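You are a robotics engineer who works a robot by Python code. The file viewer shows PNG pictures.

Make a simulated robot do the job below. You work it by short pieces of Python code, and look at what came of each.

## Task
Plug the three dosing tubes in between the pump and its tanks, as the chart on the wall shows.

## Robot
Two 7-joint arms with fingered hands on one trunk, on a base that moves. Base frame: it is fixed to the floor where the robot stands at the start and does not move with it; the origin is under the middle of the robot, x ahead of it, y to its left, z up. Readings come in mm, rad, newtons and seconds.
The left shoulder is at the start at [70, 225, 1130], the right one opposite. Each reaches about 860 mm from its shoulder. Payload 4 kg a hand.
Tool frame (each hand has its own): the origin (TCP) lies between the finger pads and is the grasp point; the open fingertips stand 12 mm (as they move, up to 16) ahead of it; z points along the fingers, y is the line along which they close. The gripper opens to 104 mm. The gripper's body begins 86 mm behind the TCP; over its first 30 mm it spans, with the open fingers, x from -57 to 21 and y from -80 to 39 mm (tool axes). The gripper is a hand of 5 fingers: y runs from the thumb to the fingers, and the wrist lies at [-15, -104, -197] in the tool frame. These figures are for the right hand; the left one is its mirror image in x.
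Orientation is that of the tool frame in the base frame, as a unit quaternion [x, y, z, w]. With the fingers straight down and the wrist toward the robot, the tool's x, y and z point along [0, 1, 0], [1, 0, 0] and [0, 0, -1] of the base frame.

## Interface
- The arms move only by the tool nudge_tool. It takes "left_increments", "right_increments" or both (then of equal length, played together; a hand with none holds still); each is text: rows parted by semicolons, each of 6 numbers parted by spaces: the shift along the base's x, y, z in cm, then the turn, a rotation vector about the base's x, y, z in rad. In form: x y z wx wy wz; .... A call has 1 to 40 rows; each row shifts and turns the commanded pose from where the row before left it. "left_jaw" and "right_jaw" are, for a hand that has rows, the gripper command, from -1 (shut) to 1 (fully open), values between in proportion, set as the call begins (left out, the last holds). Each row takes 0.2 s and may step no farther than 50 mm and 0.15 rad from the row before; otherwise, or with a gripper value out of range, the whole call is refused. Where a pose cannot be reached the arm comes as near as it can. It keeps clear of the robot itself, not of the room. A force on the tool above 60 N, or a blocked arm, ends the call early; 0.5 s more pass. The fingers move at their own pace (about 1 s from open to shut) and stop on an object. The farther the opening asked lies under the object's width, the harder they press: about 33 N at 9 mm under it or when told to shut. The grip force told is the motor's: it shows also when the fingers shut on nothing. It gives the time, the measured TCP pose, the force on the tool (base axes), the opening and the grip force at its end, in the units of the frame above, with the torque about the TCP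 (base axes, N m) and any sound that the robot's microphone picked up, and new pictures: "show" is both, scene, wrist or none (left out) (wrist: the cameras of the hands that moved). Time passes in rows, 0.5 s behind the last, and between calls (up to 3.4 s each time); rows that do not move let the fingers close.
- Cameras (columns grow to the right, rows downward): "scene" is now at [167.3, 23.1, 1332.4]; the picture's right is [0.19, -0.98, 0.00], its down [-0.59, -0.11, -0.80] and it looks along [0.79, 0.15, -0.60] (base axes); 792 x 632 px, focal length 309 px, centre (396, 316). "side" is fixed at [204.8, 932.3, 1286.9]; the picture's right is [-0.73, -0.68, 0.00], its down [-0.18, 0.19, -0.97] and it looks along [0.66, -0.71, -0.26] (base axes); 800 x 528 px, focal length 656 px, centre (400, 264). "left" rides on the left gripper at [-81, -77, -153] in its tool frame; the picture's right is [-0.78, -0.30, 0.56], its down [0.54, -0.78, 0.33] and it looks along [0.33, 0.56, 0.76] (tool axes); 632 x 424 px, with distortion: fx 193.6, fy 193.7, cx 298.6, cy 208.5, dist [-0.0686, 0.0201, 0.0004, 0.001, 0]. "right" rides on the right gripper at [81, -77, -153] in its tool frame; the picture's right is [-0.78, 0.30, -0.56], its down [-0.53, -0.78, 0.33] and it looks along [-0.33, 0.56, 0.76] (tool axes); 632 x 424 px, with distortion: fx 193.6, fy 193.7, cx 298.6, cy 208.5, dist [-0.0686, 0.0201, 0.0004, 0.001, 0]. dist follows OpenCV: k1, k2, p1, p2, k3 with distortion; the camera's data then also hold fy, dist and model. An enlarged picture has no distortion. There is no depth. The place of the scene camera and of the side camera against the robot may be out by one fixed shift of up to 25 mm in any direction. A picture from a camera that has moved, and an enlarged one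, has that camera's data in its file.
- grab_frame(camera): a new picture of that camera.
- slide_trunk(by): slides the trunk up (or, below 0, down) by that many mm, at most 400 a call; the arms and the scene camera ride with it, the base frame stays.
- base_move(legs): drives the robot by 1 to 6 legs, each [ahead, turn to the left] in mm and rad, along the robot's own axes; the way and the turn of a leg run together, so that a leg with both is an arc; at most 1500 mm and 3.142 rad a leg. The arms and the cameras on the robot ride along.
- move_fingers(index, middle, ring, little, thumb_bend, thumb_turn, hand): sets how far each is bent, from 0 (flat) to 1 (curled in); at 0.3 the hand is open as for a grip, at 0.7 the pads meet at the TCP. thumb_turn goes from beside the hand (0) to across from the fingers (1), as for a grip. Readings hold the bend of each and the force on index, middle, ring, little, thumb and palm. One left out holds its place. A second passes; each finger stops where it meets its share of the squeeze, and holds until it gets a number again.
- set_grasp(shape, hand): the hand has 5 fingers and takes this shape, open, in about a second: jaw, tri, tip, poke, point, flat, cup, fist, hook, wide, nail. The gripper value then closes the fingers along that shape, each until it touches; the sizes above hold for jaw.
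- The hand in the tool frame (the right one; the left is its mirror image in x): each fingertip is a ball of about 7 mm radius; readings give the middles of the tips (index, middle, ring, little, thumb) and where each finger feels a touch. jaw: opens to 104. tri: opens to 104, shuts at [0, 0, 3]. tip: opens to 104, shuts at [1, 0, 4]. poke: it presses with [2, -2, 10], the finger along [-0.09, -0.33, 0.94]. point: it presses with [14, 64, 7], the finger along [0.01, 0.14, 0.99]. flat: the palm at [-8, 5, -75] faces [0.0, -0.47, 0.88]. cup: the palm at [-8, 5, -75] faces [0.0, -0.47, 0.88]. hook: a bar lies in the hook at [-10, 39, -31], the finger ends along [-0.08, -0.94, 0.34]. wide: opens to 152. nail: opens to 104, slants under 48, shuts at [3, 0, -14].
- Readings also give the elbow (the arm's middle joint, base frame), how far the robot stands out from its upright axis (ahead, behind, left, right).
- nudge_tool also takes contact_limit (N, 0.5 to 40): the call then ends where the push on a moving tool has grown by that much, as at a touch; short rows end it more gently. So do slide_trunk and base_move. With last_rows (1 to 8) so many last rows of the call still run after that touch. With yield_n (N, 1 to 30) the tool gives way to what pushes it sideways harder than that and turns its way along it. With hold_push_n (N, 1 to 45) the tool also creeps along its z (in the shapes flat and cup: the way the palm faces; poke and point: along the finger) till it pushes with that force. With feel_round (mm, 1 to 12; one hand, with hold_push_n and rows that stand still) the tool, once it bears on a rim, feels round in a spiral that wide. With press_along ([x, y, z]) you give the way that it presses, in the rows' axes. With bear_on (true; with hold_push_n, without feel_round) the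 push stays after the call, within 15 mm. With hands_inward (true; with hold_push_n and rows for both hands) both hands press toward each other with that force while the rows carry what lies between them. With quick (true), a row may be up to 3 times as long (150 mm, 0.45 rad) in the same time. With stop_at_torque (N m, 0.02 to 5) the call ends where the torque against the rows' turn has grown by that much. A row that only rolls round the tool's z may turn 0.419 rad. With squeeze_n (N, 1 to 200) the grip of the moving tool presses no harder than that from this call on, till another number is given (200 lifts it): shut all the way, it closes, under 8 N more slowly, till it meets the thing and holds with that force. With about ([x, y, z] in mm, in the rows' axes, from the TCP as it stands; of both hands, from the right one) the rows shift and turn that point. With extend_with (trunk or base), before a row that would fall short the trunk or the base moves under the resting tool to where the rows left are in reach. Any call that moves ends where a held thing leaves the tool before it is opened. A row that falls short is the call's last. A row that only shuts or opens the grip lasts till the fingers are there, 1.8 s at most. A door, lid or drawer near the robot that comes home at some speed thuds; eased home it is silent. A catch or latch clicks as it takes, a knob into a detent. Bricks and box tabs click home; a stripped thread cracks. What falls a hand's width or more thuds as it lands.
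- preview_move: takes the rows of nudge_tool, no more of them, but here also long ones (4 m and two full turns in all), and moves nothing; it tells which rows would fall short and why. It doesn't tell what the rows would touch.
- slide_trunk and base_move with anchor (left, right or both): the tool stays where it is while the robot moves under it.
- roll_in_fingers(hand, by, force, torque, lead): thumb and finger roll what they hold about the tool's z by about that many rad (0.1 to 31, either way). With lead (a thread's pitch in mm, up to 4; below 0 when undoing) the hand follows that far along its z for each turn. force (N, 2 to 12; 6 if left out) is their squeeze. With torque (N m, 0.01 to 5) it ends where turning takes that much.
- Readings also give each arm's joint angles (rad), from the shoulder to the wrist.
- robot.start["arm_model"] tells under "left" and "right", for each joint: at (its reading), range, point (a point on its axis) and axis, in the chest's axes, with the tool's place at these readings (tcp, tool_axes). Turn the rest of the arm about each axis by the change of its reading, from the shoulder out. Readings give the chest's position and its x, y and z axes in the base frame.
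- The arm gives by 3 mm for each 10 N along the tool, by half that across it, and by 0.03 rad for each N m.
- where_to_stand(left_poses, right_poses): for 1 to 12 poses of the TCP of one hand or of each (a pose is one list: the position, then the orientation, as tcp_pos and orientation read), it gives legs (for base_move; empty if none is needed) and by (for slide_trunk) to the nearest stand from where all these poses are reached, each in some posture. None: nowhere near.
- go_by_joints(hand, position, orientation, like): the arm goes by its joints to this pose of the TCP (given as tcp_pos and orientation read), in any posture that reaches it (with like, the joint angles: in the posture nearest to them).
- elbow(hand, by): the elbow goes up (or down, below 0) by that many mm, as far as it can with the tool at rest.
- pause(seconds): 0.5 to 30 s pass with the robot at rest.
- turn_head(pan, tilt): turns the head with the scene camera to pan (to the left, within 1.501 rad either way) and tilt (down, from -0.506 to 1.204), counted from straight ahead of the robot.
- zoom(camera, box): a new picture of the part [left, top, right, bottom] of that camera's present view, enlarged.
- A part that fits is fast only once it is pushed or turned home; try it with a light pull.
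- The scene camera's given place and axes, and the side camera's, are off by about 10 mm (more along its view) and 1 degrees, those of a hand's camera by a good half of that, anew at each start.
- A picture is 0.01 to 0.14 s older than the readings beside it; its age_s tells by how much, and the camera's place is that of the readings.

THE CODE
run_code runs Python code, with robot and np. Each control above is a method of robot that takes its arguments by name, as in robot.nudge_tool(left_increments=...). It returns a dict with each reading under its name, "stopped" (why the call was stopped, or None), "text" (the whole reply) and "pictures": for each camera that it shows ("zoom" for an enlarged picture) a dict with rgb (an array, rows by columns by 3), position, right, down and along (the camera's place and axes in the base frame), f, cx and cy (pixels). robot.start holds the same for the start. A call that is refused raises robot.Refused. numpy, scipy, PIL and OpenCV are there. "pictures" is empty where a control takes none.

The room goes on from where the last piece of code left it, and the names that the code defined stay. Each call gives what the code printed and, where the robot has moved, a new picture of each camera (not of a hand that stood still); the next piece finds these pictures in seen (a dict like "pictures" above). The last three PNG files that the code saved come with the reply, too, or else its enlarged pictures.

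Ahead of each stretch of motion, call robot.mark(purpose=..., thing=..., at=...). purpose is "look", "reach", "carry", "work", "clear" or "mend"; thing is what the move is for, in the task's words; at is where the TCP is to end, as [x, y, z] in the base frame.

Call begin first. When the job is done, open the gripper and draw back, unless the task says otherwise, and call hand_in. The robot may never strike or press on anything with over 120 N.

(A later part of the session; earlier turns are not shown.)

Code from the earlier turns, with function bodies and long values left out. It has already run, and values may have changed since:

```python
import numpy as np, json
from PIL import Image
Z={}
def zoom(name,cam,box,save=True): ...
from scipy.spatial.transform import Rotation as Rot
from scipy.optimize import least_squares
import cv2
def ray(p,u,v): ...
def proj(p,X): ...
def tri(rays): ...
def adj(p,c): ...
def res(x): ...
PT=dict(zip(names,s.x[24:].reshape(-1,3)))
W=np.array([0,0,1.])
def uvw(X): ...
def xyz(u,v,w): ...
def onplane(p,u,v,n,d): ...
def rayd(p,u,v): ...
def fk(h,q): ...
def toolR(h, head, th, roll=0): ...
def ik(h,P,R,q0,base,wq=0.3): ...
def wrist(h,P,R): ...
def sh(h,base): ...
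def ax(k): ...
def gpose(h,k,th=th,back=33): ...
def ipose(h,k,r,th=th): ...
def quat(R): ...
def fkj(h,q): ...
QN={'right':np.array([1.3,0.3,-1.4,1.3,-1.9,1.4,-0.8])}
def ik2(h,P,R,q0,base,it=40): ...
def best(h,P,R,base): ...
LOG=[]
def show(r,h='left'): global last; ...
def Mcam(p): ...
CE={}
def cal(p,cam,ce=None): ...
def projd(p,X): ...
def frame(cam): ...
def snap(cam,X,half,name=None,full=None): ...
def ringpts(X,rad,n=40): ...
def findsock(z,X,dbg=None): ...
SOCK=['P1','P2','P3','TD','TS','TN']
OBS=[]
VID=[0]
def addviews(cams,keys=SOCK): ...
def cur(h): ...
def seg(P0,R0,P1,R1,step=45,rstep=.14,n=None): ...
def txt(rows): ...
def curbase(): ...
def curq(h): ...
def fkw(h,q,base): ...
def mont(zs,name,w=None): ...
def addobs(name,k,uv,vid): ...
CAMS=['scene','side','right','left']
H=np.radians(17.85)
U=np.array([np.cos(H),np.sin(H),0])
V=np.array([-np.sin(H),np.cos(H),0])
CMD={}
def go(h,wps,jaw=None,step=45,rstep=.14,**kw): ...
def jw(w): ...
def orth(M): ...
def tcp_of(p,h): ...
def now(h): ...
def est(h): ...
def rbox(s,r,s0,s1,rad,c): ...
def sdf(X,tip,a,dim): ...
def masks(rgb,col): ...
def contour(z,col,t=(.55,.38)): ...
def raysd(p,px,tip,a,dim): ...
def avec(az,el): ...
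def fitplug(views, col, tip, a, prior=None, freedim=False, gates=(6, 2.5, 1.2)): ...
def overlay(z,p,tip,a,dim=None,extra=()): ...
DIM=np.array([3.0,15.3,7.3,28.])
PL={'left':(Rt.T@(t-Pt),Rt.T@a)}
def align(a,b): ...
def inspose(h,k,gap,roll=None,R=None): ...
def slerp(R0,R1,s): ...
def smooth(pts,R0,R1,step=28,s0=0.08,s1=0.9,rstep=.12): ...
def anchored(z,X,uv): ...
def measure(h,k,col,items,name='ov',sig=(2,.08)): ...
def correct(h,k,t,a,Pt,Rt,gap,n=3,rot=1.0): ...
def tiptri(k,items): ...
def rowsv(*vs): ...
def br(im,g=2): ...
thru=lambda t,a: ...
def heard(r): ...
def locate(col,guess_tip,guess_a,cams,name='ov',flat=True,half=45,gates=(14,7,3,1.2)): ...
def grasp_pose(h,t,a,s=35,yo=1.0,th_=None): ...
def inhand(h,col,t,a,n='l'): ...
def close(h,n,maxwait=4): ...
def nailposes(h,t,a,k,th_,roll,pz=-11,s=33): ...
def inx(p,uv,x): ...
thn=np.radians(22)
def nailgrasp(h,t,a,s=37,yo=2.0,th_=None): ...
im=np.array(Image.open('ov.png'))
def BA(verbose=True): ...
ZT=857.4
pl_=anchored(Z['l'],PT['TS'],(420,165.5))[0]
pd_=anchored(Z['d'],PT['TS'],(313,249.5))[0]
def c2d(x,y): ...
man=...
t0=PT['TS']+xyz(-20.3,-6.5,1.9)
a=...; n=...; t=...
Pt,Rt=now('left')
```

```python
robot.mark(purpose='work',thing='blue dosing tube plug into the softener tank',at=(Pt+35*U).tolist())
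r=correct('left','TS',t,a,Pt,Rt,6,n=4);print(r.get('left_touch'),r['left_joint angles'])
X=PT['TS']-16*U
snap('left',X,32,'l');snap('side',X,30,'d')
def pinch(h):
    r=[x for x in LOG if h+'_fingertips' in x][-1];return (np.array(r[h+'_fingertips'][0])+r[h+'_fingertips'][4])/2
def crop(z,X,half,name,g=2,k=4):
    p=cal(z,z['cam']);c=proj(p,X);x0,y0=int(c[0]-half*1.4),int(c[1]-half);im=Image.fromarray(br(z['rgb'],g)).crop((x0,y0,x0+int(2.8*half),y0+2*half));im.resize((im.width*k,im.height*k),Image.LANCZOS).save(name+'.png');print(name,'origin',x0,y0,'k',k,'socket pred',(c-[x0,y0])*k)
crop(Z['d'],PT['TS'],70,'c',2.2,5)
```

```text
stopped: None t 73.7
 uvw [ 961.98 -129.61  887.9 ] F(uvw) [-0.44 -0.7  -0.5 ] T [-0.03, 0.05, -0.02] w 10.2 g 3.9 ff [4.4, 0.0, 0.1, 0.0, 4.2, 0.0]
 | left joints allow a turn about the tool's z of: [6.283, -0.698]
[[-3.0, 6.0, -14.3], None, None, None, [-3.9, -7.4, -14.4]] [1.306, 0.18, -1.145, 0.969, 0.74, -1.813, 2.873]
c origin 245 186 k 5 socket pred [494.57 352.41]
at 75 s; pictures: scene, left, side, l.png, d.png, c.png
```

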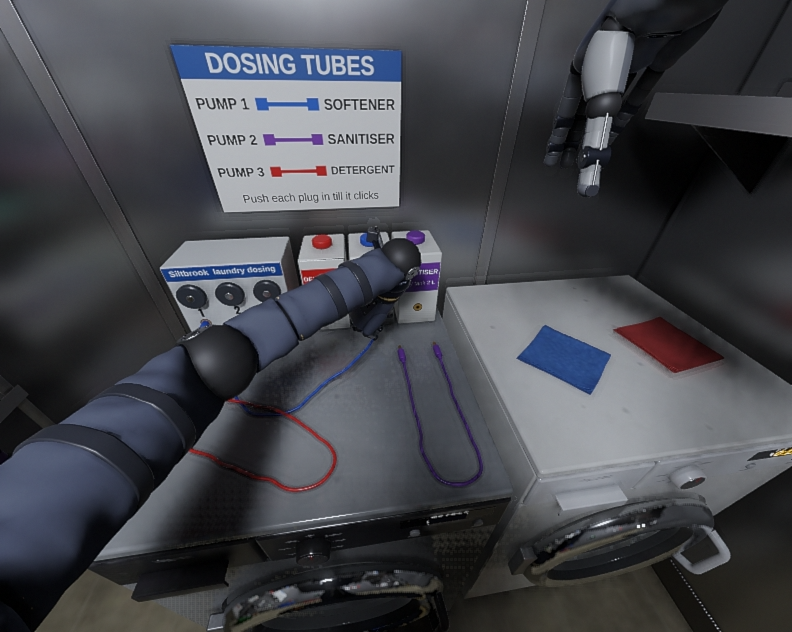

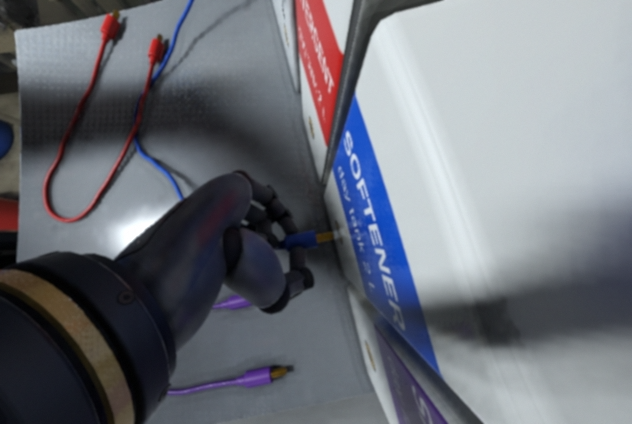

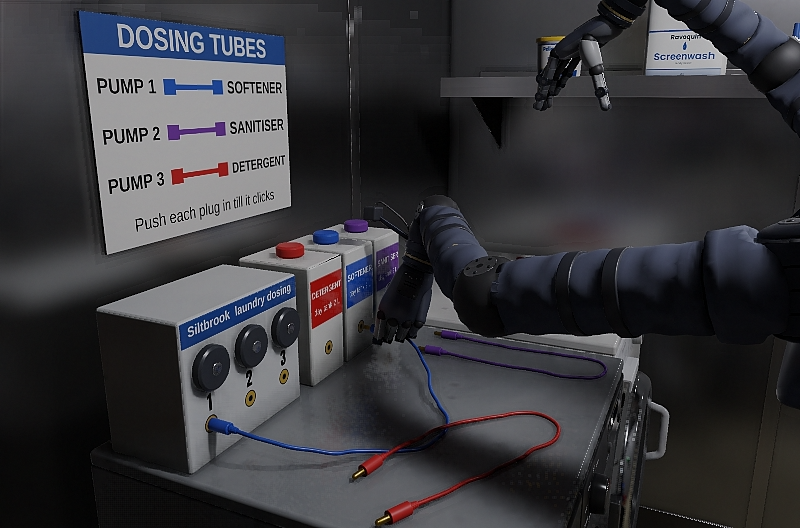

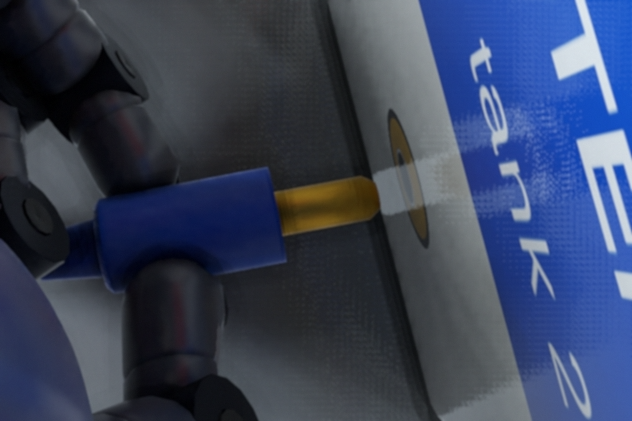

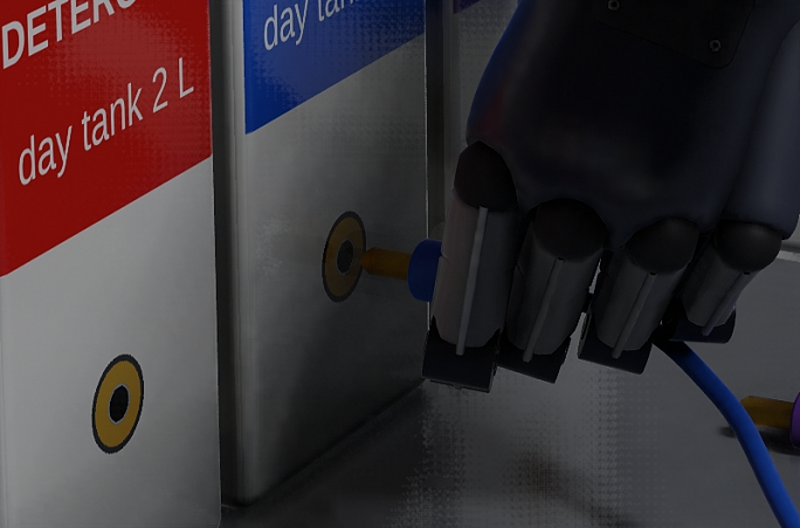

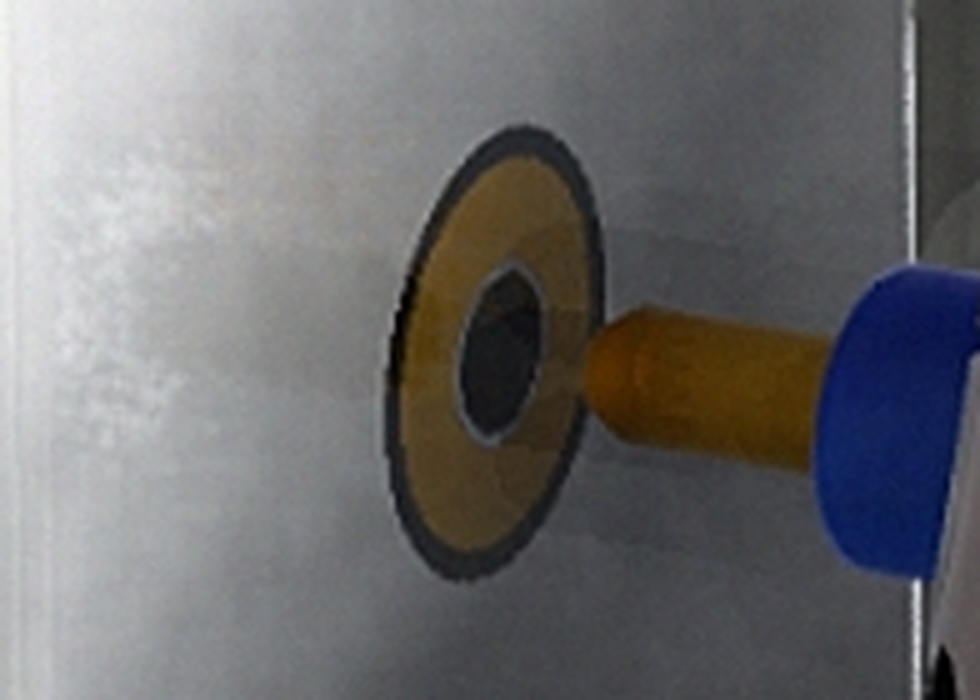

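```python
pl_=anchored(Z['l'],PT['TS'],(408,178))[0];pd_=anchored(Z['d'],PT['TS'],(344,256.6))[0]
man=np.array([[245+x/5,186+y/5] for x,y in[(650,305),(740,322),(825,340),(640,443),(720,456),(805,470),(583,370),(612,325),(600,415),(912,266),(912,576),(815,450),(850,305)]])
t,a,_,n=fitplug([(Z['l'],pl_)],'B',PT['TS']-5*U,U,prior=lambda t,a:raysd(pd_,man,t,a,DIM+[.15,0,0,0])[0]/.15,gates=(4,2,1.2))
Pt,Rt=now('left');print(n,uvw(t-PT['TS']),np.degrees([np.arcsin(a@V),np.arcsin(a[2])]),'s37 in tool',Rt.T@(t-37*a-Pt),Rt.T@a,raysd(pd_,man,t,a,DIM)[0])
```

```text
[216] [-5.32 -1.58 -0.4 ] [-3.06 -0.91] s37 in tool [ -2.18  -1.49 -13.31] [-0.87 -0.17  0.46] [ 0.27  0.17 -0.    0.38  0.34  0.23  0.38 -0.04  0.07 -0.06  0.14 -0.7   0.02]
at 78 s; pictures: none, as the robot has not moved
```

```python
def enter(h,k,t,a,Pt,Rt,depth=6.5,rot=1.0,lead=2.5):
    Rc=slerp(np.eye(3),align(a,U),rot);gap=(PT[k]-t)@U;g2=max(min(gap-1.5,lead),1.5);P1=PT[k]-g2*U-Rc@(t-Pt)
    n=int(np.ceil((g2+depth)/1.8));n0=int(max(2,np.ceil(np.linalg.norm(P1-Pt)/5)))
    rows=seg(Pt,Rt,P1,Rc@Rt,n=n0)+[np.r_[(g2+depth)/n*U,0,0,0]]*n+[np.zeros(6)]*2
    r=robot.nudge_tool(**{h+'_increments':txt(rows)});show(r,h);print(r.get(h+'_touch'),'mean F',uvw(np.array(r[h+'_mean force'])));return r
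r=enter('left','TS',t,a,Pt,Rt)
snap('left',X,32,'l');snap('side',X,30,'d');crop(Z['d'],PT['TS'],70,'c',2.2,5)
```

```text
stopped: None t 84.1
 uvw [ 971.46 -129.51  887.1 ] F(uvw) [-3.26  0.31 -0.3 ] T [0.03, -0.02, 0.01] w 9.2 g 8.0 ff [7.0, 0.1, 0.0, 0.1, 6.8, 0.1]
 | left joints allow a turn about the tool's z of: [6.283, -0.524]
[[-3.4, 6.1, -13.7], None, None, None, [-2.5, -7.4, -14.2]] mean F [-2.77  0.33 -0.09]
c origin 245 186 k 5 socket pred [494.57 352.41]
at 84 s; pictures: scene, left, side, l.png, d.png, c.png
```

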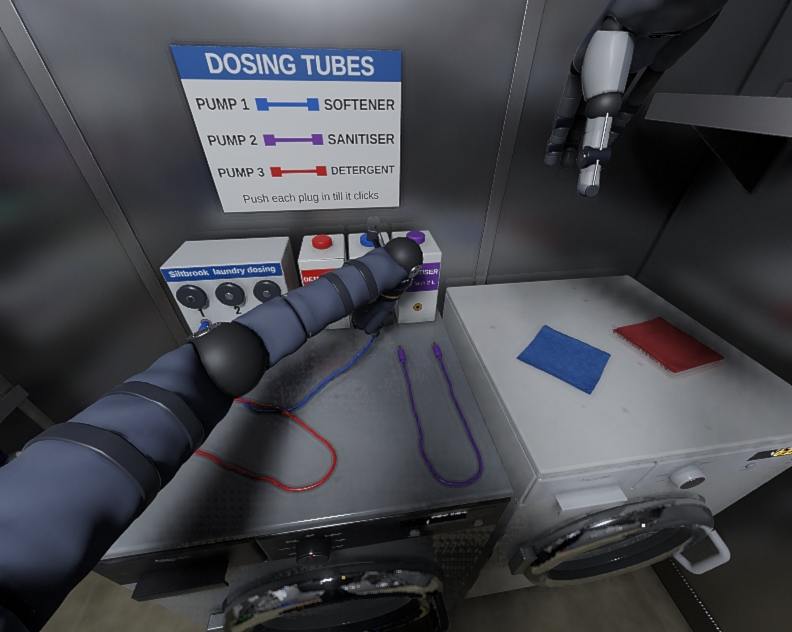

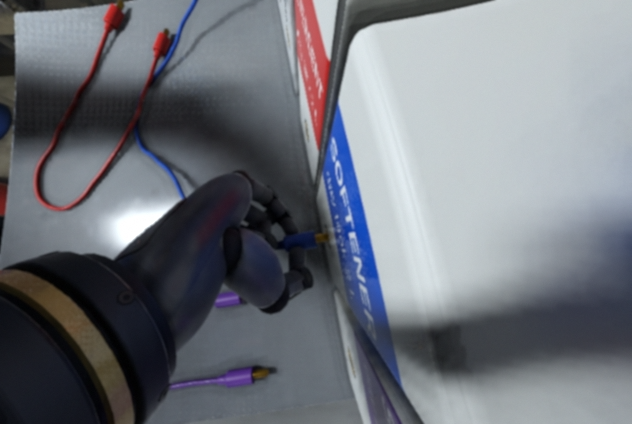

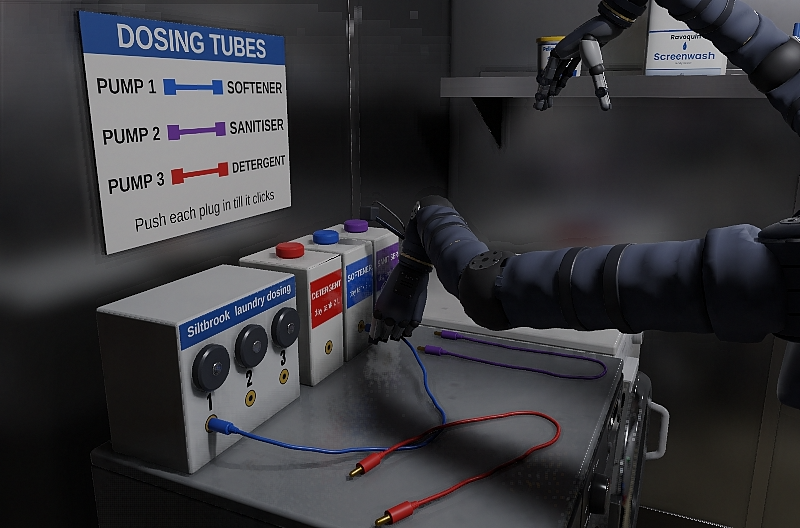

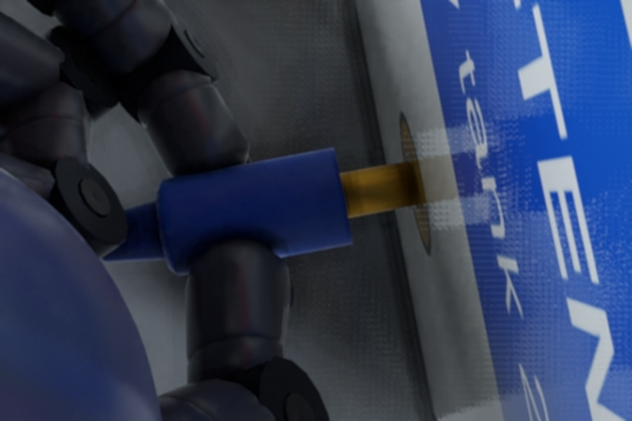

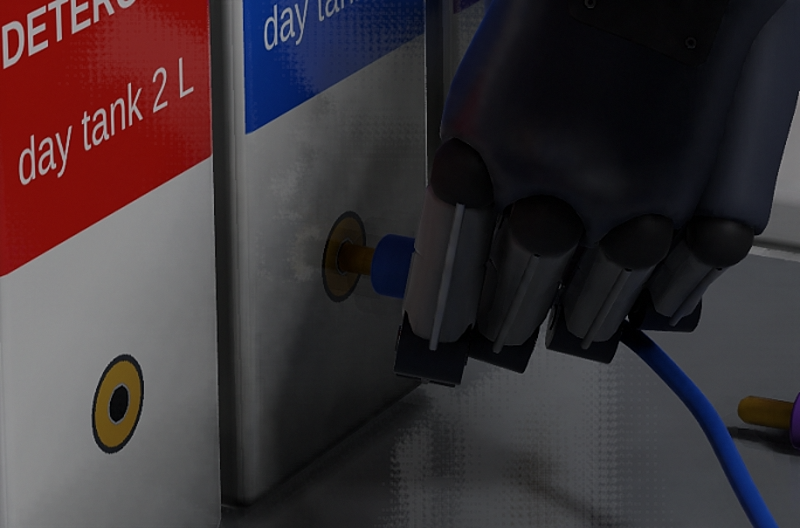

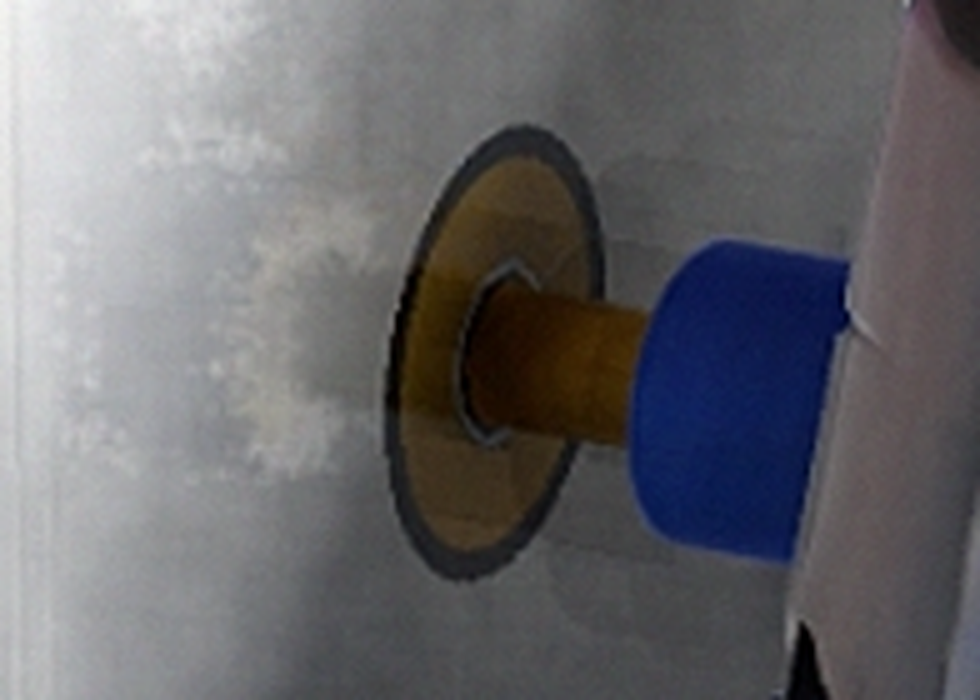

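```python
def slipped(r,h):
    tc=r.get(h+'_touch')
    if not tc or tc[0] is None or tc[4] is None:return True
    return abs(tc[0][1]-tc[4][1])<10.5
def push(h,first=(2,2,2),step=3,nmax=6,fmax=26):
    r=robot.nudge_tool(**{h+'_increments':rowsv(0*U,0*U,*[f*U for f in first]),h+'_jaw':-1},squeeze_n=200);show(r,h);print(r.get(h+'_touch'))
    for i in range(nmax):
        F=-uvw(np.array(r[h+'_contact_force']))[0]
        if heard(r) or F>fmax or slipped(r,h):break
        r=robot.nudge_tool(**{h+'_increments':rowsv(step/2*U,step/2*U)});show(r,h);print(r.get(h+'_touch'))
    return r
r=push('left',first=(1.5,1.5))
snap('left',X,32,'l');snap('side',X,30,'d');None
```

```text
stopped: None t 85.4
 uvw [ 976.08 -129.21  887.8 ] F(uvw) [-3.28 -1.05 -0.8 ] T [-0.03, -0.02, 0.0] w 5.9 g 32.8 ff [31.7, 0.0, 0.0, 0.1, 31.6, 0.0]
 | left joints allow a turn about the tool's z of: [6.283, -0.349]
[[-3.5, 6.6, -12.6], None, None, None, [-2.9, -8.6, -13.0]]
stopped: None t 86.2
 uvw [ 978.15 -130.3   885.8 ] F(uvw) [-5.59 -0.4  -0.6 ] T [0.02, -0.06, 0.0] w 5.9 g 32.5 ff [32.2, 0.0, 0.0, 0.0, 31.6, 0.1]
 | left joints allow a turn about the tool's z of: [6.283, -0.349]
[[-2.7, 6.7, -12.7], None, None, None, [-2.6, -8.7, -13.6]]
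stopped: None t 86.9
 uvw [ 978.92 -129.18  887.6 ] F(uvw) [-9.15  1.27 -0.7 ] T [0.01, -0.13, 0.03] w 5.9 g 32.9 ff [32.8, 0.0, 0.0, 0.0, 31.6, 0.0]
 | left joints allow a turn about the tool's z of: [6.283, -0.349]
[[-2.6, 5.5, -13.1], None, None, None, [-2.7, -8.5, -12.9]]
stopped: None t 87.6
 uvw [ 979.98 -127.53  887.9 ] F(uvw) [-12.19   1.3   -1.  ] T [0.03, -0.1, 0.06] w 5.9 g 33.4 ff [33.2, 0.0, 0.1, 0.0, 32.0, 0.0]
 | left joints allow a turn about the tool's z of: [4.887, -0.349]
[[-2.8, 5.4, -12.7], None, None, None, [-2.2, -8.4, -13.5]]
stopped: None t 88.3
 uvw [ 985.35 -129.78  885.6 ] F(uvw) [-12.37   0.73  -0.9 ] T [0.0, -0.13, 0.05] w 5.9 g 32.8 ff [33.4, 0.0, 0.0, 0.0, 32.4, 0.1]
 | left joints allow a turn about the tool's z of: [4.712, -0.524]
 | heard: snap
[[-3.4, 5.1, -13.7], None, None, None, [-2.1, -8.1, -13.8]]
at 88 s; pictures: scene, left, side, l.png, d.png
```

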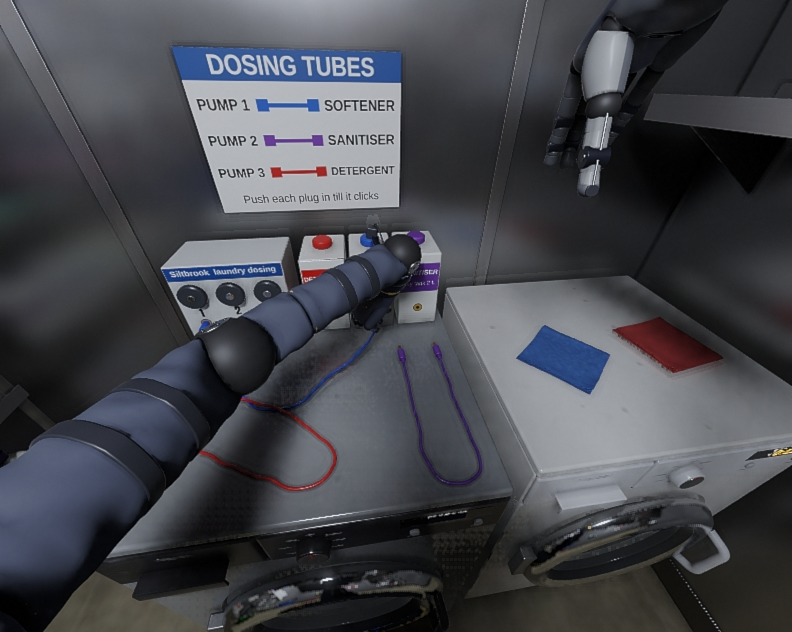

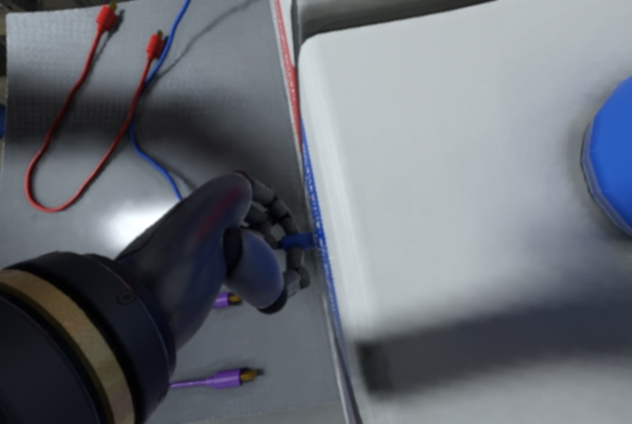

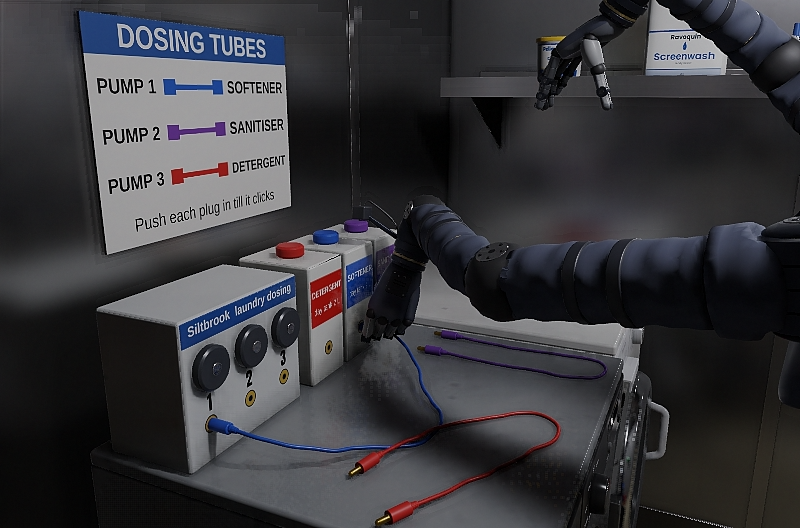

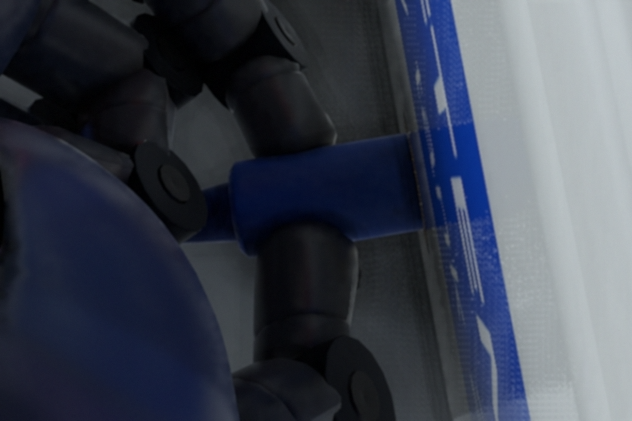

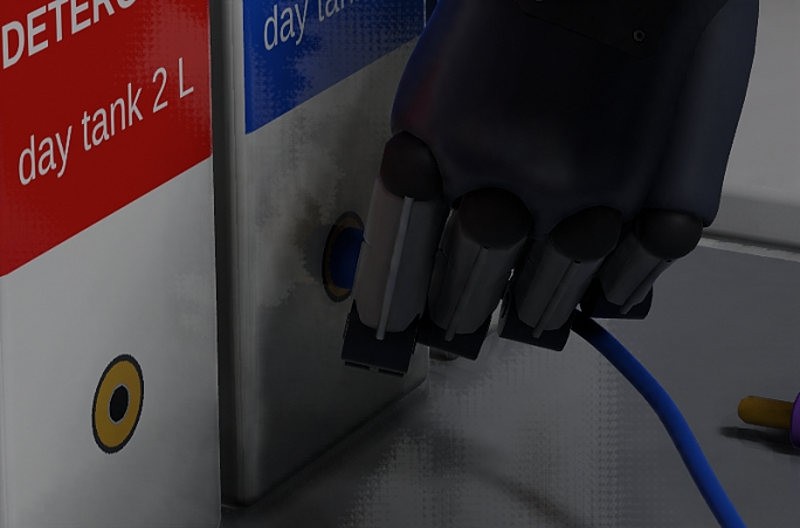

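```python
def pulltest(h,r):
    F=-uvw(np.array(r[h+'_contact_force']))[0];d=F/1.75+2.2
    r=robot.nudge_tool(**{h+'_increments':rowsv(*[-d/3*U]*3,0*U,0*U)});show(r,h);f=uvw(np.array(r[h+'_mean force']));print('pull',f)
    if f[0]<2.5:
        r=robot.nudge_tool(**{h+'_increments':rowsv(-(4.5-f[0])/2.4*U,0*U,0*U)});show(r,h);f=uvw(np.array(r[h+'_mean force']));print('pull',f)
    return r,f[0]
r,fp=pulltest('left',r)
pdd=cal(frame('side'),'side')
G_={}
for k,tp,bk in(('R1',(349,475),(385,454)),('R2',(374,524),(420,503))):
    gt=onplane(pdd,*tp,W,ZT);gb=onplane(pdd,*bk,W,ZT);ga=(gt-gb)/np.linalg.norm(gt-gb);print(k,uvw(gt),np.linalg.norm(gt-gb))
    G_[k]=locate('R',gt,ga,['side','left'],name='ov'+k,flat=False)
```

```text
stopped: None t 89.6
 uvw [ 983.09 -128.64  886.2 ] F(uvw) [ 5.2  -1.15  1.4 ] T [-0.01, 0.07, -0.08] w 5.2 g 32.8 ff [31.6, 0.0, 0.0, 0.0, 34.4, 0.0]
 | left joints allow a turn about the tool's z of: [6.283, -0.349]
pull [ 4.61 -1.18  1.4 ]
R1 [829.65 216.39 857.4 ] 60.883042122928124
[168, 122] tip [829.27 215.28 857.22] heading rel U 73.63623465138373 pitch -3.301768151285879
R2 [762.4 283.4 857.4] 59.70820126311562
[183, 162] tip [760.27 283.22 858.38] heading rel U 62.930833336989274 pitch 0.008899738234769125
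at 90 s; pictures: scene, right, side, ovR1.png, ovR2.png
```

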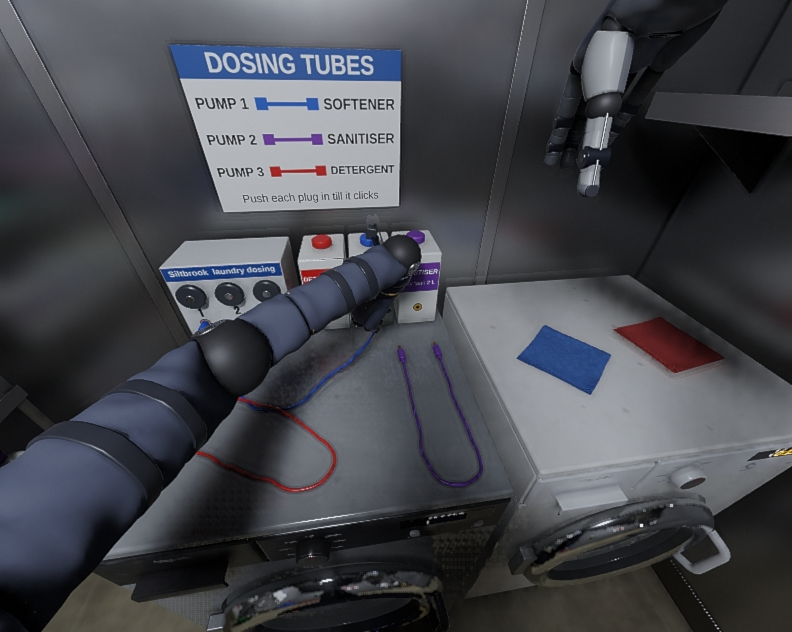

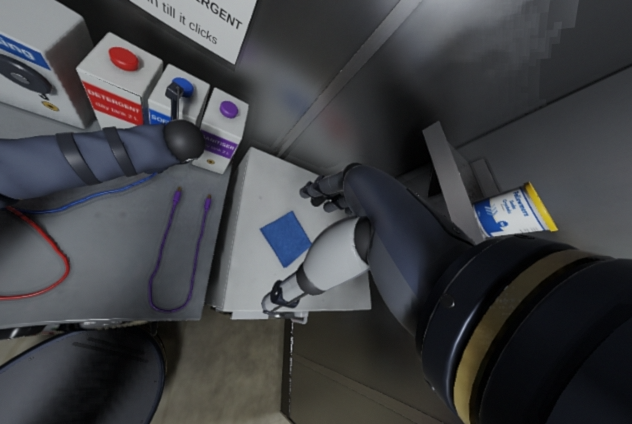

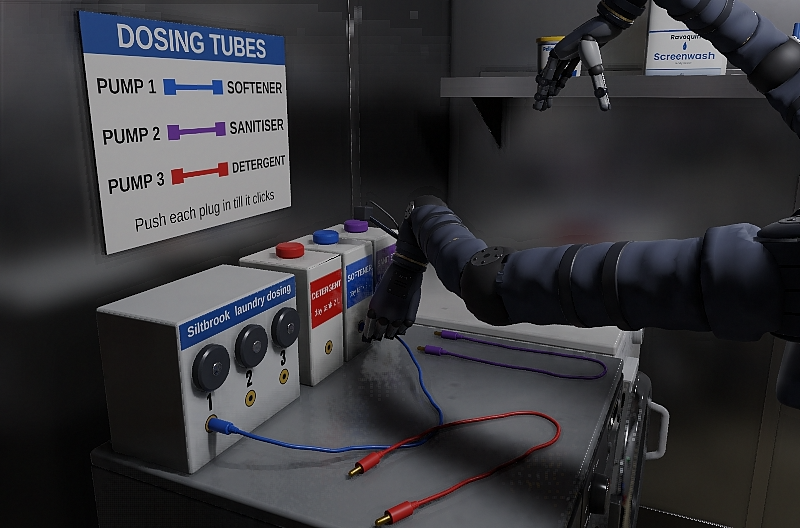

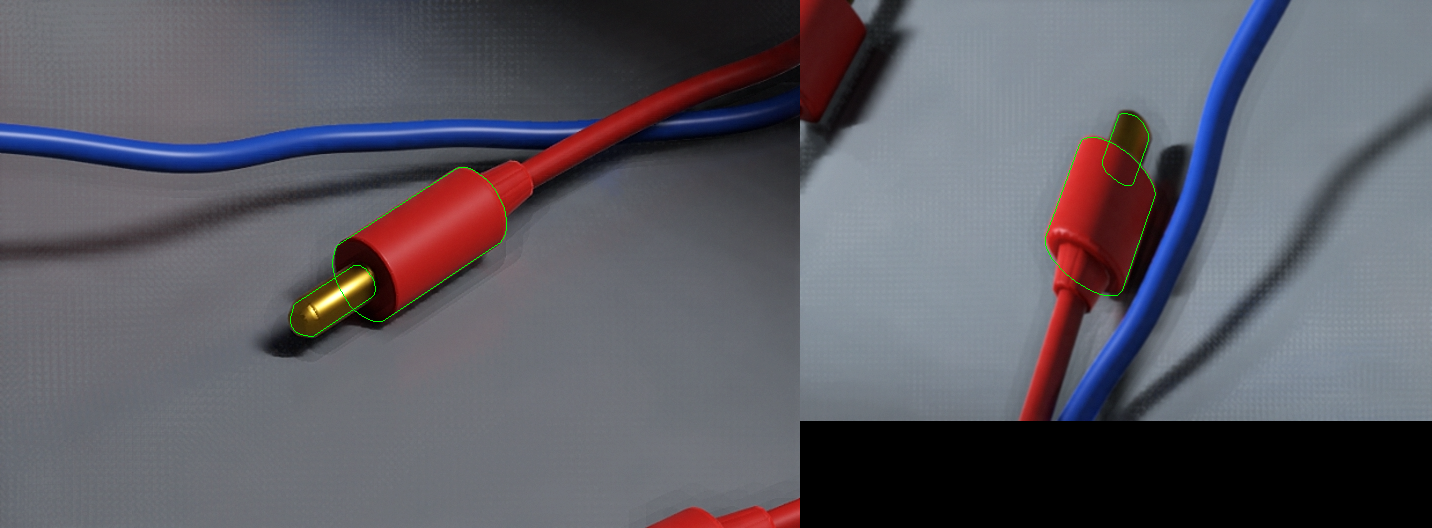

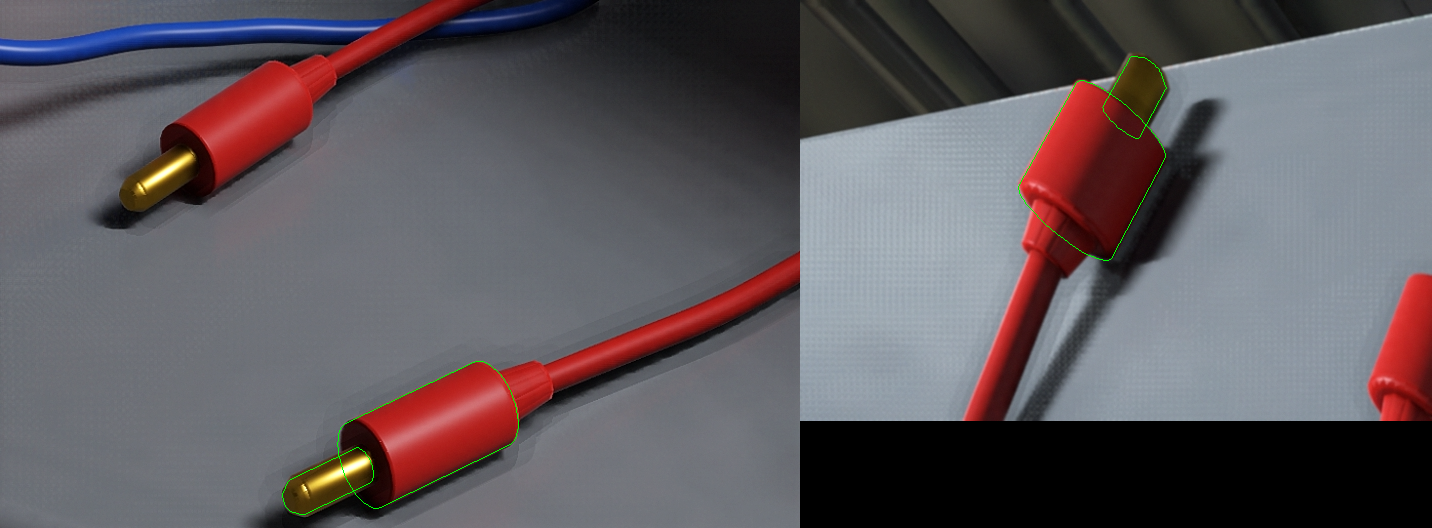

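```python
def skel(z,col,thr=.55):
    f,_=masks(z['rgb'],col);m=(f>thr).astype(np.uint8);m=cv2.morphologyEx(m,cv2.MORPH_OPEN,np.ones((3,3),np.uint8))
    dt=cv2.distanceTransform(m,cv2.DIST_L2,5);mx=cv2.dilate(dt,np.ones((5,5),np.uint8));ys,xs=np.nonzero((dt>=mx-.3)&(dt>2));return np.c_[xs+.5,ys+.5]
def curve3d(za,pa,zb,pb,col,zr=(850,905),tol=1.0):
    A=skel(za,col)[::6];B=skel(zb,col);out=[]
    for q in A:
        o,d=ray(pa,*q);zs=np.arange(zr[0],zr[1],.5);X=o+np.outer((zs-o[2])/d[2],d);D=(X-pb['position'])@Mcam(pb);uv=np.c_[pb['cx']+pb['f']*D[:,0]/D[:,2],pb['cy']+pb['f']*D[:,1]/D[:,2]]
        e=np.linalg.norm(uv[:,None]-B[None],axis=2).min(1)*D[:,2]/pb['f'];i=e.argmin()
        if e[i]<tol:out.append(X[i])
    return np.array(out)
t1,a1=G_['R1'];Xc=t1-50*a1
za=snap('left',Xc,70);zb=snap('side',Xc,75)
cb=curve3d(za,cal(za,'left'),zb,cal(zb,'side'),'B');rt=np.cross(a1,W);rt/=np.linalg.norm(rt)
q=np.c_[-(cb-t1)@a1,(cb-t1)@rt,cb[:,2]-850];q=q[q[:,0].argsort()];print(q[::max(1,len(q)//25)].round())
mont([za,br(zb['rgb'],1.5)],'m')
def nposes(h,t,a,k,roll,th_=None):
    th_=th_ or thn;px=-2.5 if h=='left' else 2.5
    R2=toolR(h,H,th_,np.radians(roll));return nailgrasp(h,t,a,th_=th_),(PT[k]-(37-15-7)*U-R2@[px,0,-15],R2)
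b0=curbase()
for dh in(22,28,34):
  for dz in(0,60):
    b=[b0[0],b0[1],H+np.radians(dh),b0[3]+dz];o=[]
    for (t_,a_),k,roll in((G_['R1'],'TD',24),(G_['R2'],'P3',28),((PT['V1t'],ax('V1')),'P2',35),((PT['V2t'],ax('V2')),'TN',24)):
        g,i_=nposes('right',t_,a_,k,roll);o+=[round(ik2('right',*g,QN['right'],b)[1],2),round(ik2('right',*i_,QN['right'],b)[1],2)]
    print(dh,dz,np.array(o))
```

```text
[[-15.  50.  28.]
 [-12.  49.  28.]
 [-10.  47.  26.]
 [ -7.  45.  26.]
 [ -3.  45.  26.]
 [ -2.  41.  24.]
 [  2.  38.  22.]
 [  4.  37.  22.]
 [  6.  35.  21.]
 [  9.  34.  20.]
 [ 12.  34.  20.]
 [ 13.  33.  20.]
 [ 17.  33.  20.]
 [ 19.  32.  19.]
 [ 21.  31.  18.]
 [ 24.  31.  18.]
 [ 27.  31.  18.]
 [ 29.  30.  17.]
 [ 31.  29.  16.]
 [ 34.  28.  16.]
 [ 39.  27.  15.]
 [ 41.  26.  14.]
 [ 48.  24.  14.]
 [ 51.  20.  12.]
 [ 57.  20.  12.]
 [ 58.  17.  10.]
 [ 62.  17.  11.]
 [ 64.  16.  10.]
 [ 64.  13.   8.]
 [ 68.  13.  10.]
 [ 71.  11.   9.]
 [ 72.  10.   8.]
 [ 74.   9.   8.]
 [ 76.   8.   8.]
 [ 85.   0.   4.]
 [ 89.  -1.   4.]
 [ 92.  -3.   4.]
 [ 98.  -3.   4.]]
22 0 [0.49 0.51 0.34 0.38 0.3  0.   0.26 0.55]
22 60 [ 0.41  0.58  0.32  0.31  0.35 -0.18  0.34  0.66]
28 0 [0.38 0.49 0.46 0.52 0.24 0.33 0.18 0.54]
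28 60 [0.39 0.56 0.44 0.52 0.32 0.26 0.26 0.6 ]
34 0 [0.28 0.47 0.43 0.5  0.15 0.54 0.11 0.49]
34 60 [0.36 0.55 0.48 0.58 0.24 0.48 0.2  0.53]
at 90 s; pictures: m.png
```

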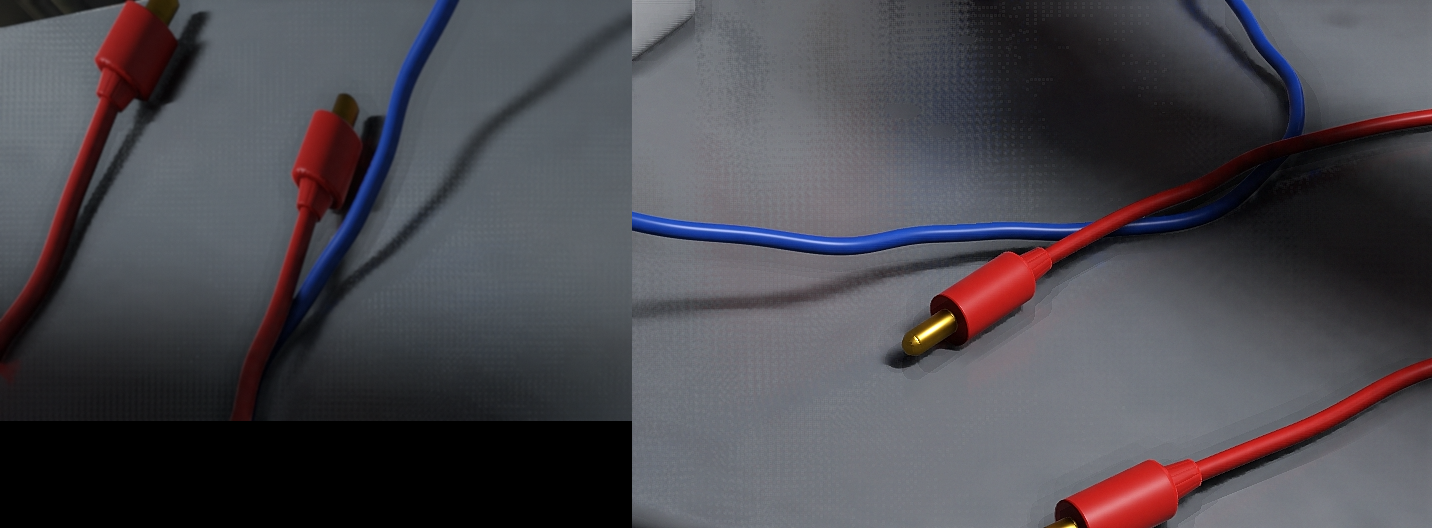

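```python
def release(h,fp):
    r=robot.nudge_tool(**{h+'_increments':rowsv(max(fp,0)/2.4*U,0*U,0*U),h+'_jaw':jw(30)});show(r,h)
    if r[h+'_grip_width']<22:r=robot.pause(seconds=.5);show(r,h)
    return r
b0=curbase();Rb=Rot.from_euler('z',b0[2]).as_matrix()
Pp_=np.array([b0[0],b0[1],0])+Rb@[470,380,985];Rp_=toolR('left',b0[2]-np.radians(20),thn);print(uvw(Pp_))
P0,R0=est('left');up=R0@[-np.sin(thn),0,-np.cos(thn)]
wp=smooth([P0,P0+22*up-10*U,P0+55*up-50*U+15*V,xyz(860,20,985),Pp_],R0,Rp_,step=40,s0=.15,s1=1)
CMD['left']=(P0,R0);t_=go('left',wp,preview=True)
if 'short' not in t_:
    robot.mark(purpose='clear',thing='blue dosing tube plug at the softener tank',at=Pp_.tolist())
    r=release('left',fp);print(r['left_fingertips'])
    if r['left_grip_width']>22:r=go('left',wp)
CMD.clear()
snap('side',PT['TS']-20*U,40,'d');snap('scene',PT['TS']-20*U,40,'s');None
```

```text
[816.8  171.51 985.  ]
13 rows every row is in reach
left fingertips at the last pose, as now bent (base frame): [[724.0, 421.0, 999.0], [693.0, 421.0, 1036.0], [676.0, 426.0, 1037.0], [663.0, 429.0, 1037.0], [713.0, 402.0, 999.0]]
stopped: None t 90.7
 uvw [ 981.54 -127.92  887.3 ] F(uvw) [0.56 0.45 2.4 ] T [0.0, 0.05, 0.0] w 31.2 g 0.1 ff [0.1, 1.5, 0.0, 0.0, 0.0, 0.0]
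 | left joints allow a turn about the tool's z of: [6.283, -0.349]
[[-2.3, 22.8, -13.5], [7.9, -3.8, -48.2], [25.3, -7.5, -56.2], [35.7, -8.1, -62.0], [-1.6, -23.6, -15.6]]
stopped: None t 93.8
 uvw [815.27 171.35 985.2 ] F(uvw) [ 0.54 -0.6   0.3 ] T [-0.03, -0.03, 0.0] w 30.5 g 0.0 ff [0.0, 0.0, 0.0, 0.0, 0.0, 0.0]
 | left joints allow a turn about the tool's z of: [1.396, -0.873]
 err [-1.53 -0.16  0.2 ] [ 0.19 -0.08  0.17] tips [-2.3, 22.8, -13.5] [-2.0, -23.4, -15.0]
at 94 s; pictures: scene, left, side, d.png, s.png
```

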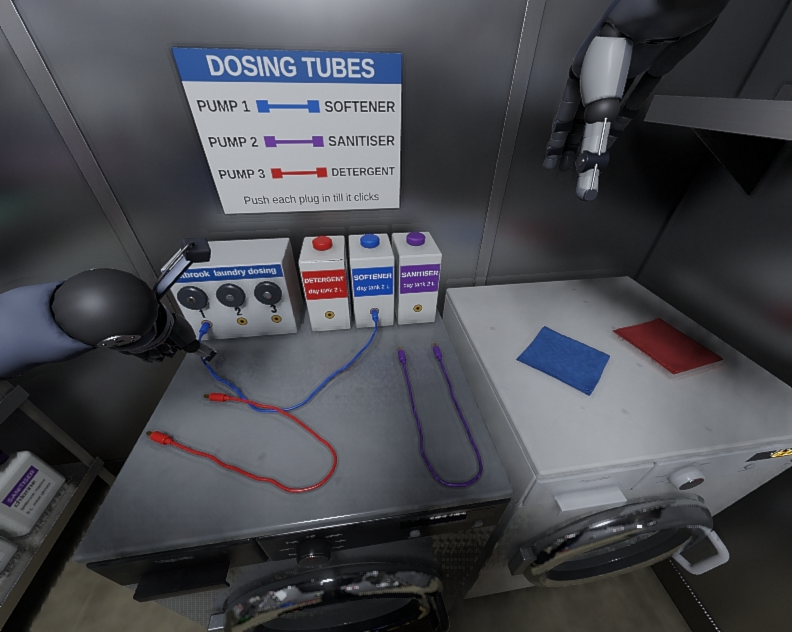

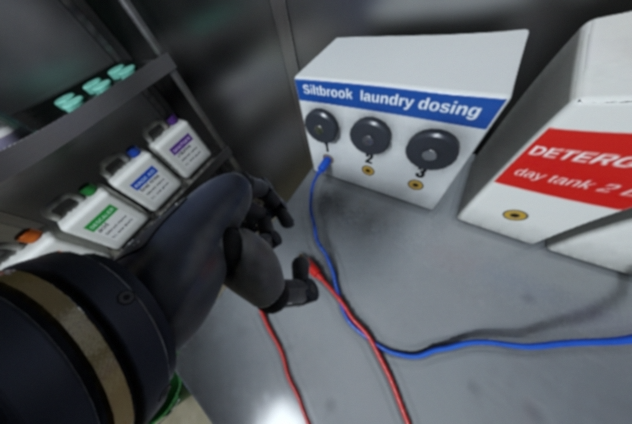

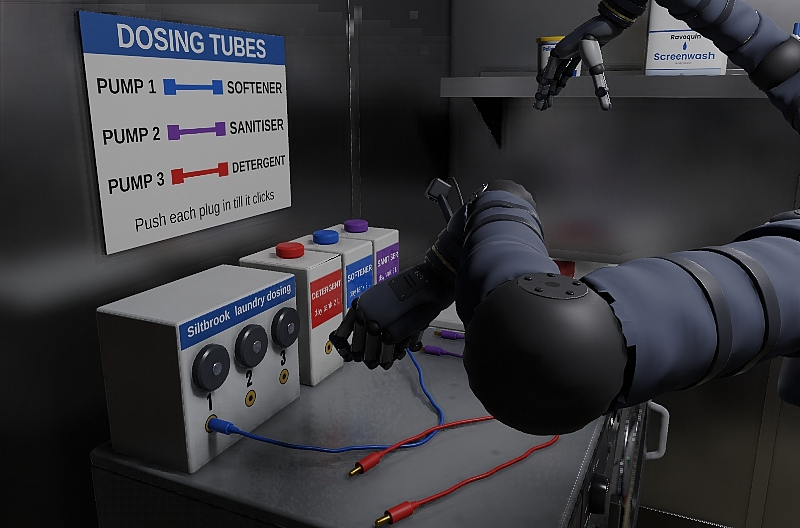

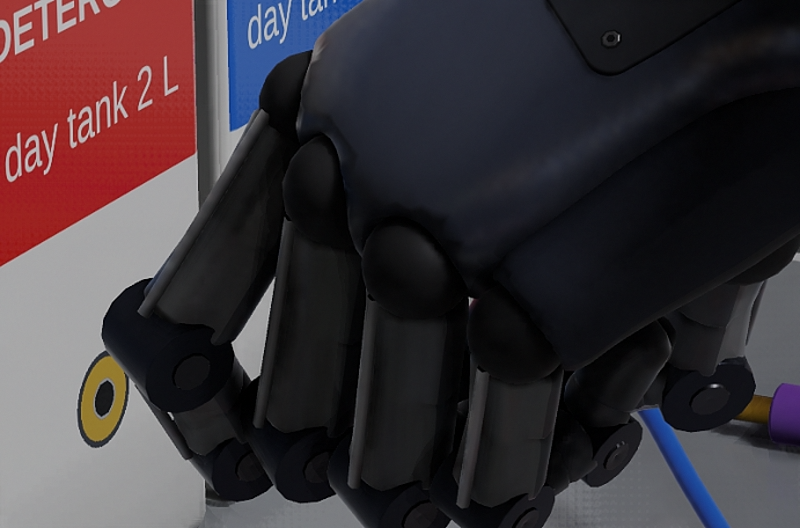

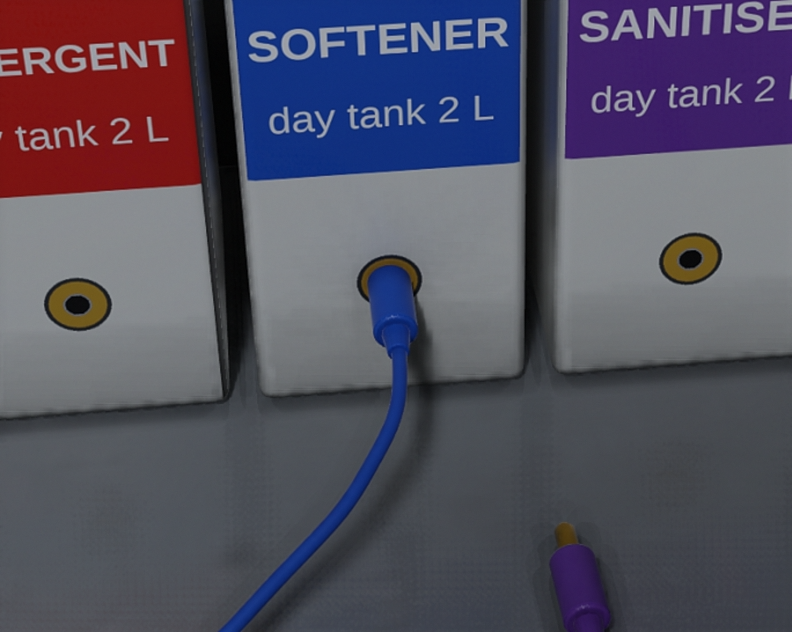

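```python
b0=curbase();print(b0,last['left_elbow'])
turn=H+np.radians(30)-b0[2]
Pg,Rg=nailgrasp('right',*G_['R1'])
robot.mark(purpose='reach',thing='red dosing tube plug',at=Pg.tolist())
r=robot.base_move(legs=[[0,float(turn)]]);show(r,'right')
r=robot.turn_head(pan=-0.55,tilt=0.72);show(r,'right')
r=robot.set_grasp(shape='nail',hand='right');show(r,'right');print(r['right_fingertips'],r['right_joint angles'])
b0=curbase();print(uvw(np.array([b0[0],b0[1],b0[3]])),np.degrees(b0[2]-H))
addviews(['scene','right','left'],['P2','P3','TD','TN'])
```

```text
[246.0, 42.6, np.float64(-0.019701391394652185), 1136.2] [409.2, 583.9, 1136.6]
stopped: None t 96.7
 uvw [ 752.58  116.63 1266.9 ] F(uvw) [-0.19  0.06 -1.  ] T [0.0, 0.05, 0.02] w 103.9 g 0.0 ff [0.0, 0.1, 0.1, 0.0, 0.0, 0.1]
stopped: None t 98.2
 uvw [ 752.87  116.22 1266.8 ] F(uvw) [-0.32 -0.   -0.2 ] T [0.01, -0.01, 0.03] w 103.9 g 0.0 ff [0.0, 0.1, 0.0, 0.1, 0.0, 0.0]
stopped: None t 99.0
 uvw [ 752.84  116.13 1266.9 ] F(uvw) [-0.64  0.31 -0.7 ] T [0.02, 0.02, 0.05] w 97.6 g 0.0 ff [0.0, 0.0, 0.0, 0.1, 0.1, 0.1]
[[-0.4, 57.9, 2.3], [-8.9, -3.5, -44.7], [-24.5, -7.7, -50.5], [-36.3, -10.4, -54.0], [-0.3, -59.6, 2.2]] [2.278, 0.522, -1.489, 1.546, -1.518, 1.686, -2.11]
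[ 247.44  -35.45 1136.2 ] 28.089987853092463
scene P2 [ 0.5 -0.5] a1.03; P3 [ 0.3 -0.6] a1.02; TD [ 0.1 -0.5] a1.03; TN [-0.2 -0.5] a1.04
right P2 [-1.1  0. ] a1.01; P3 [-1.   0.2] a1.01; TN [-0.5  1.3] a0.99
left
at 101 s; pictures: scene, right, left, side, 385_zoom.png, 386_zoom.png, 387_zoom.png
```

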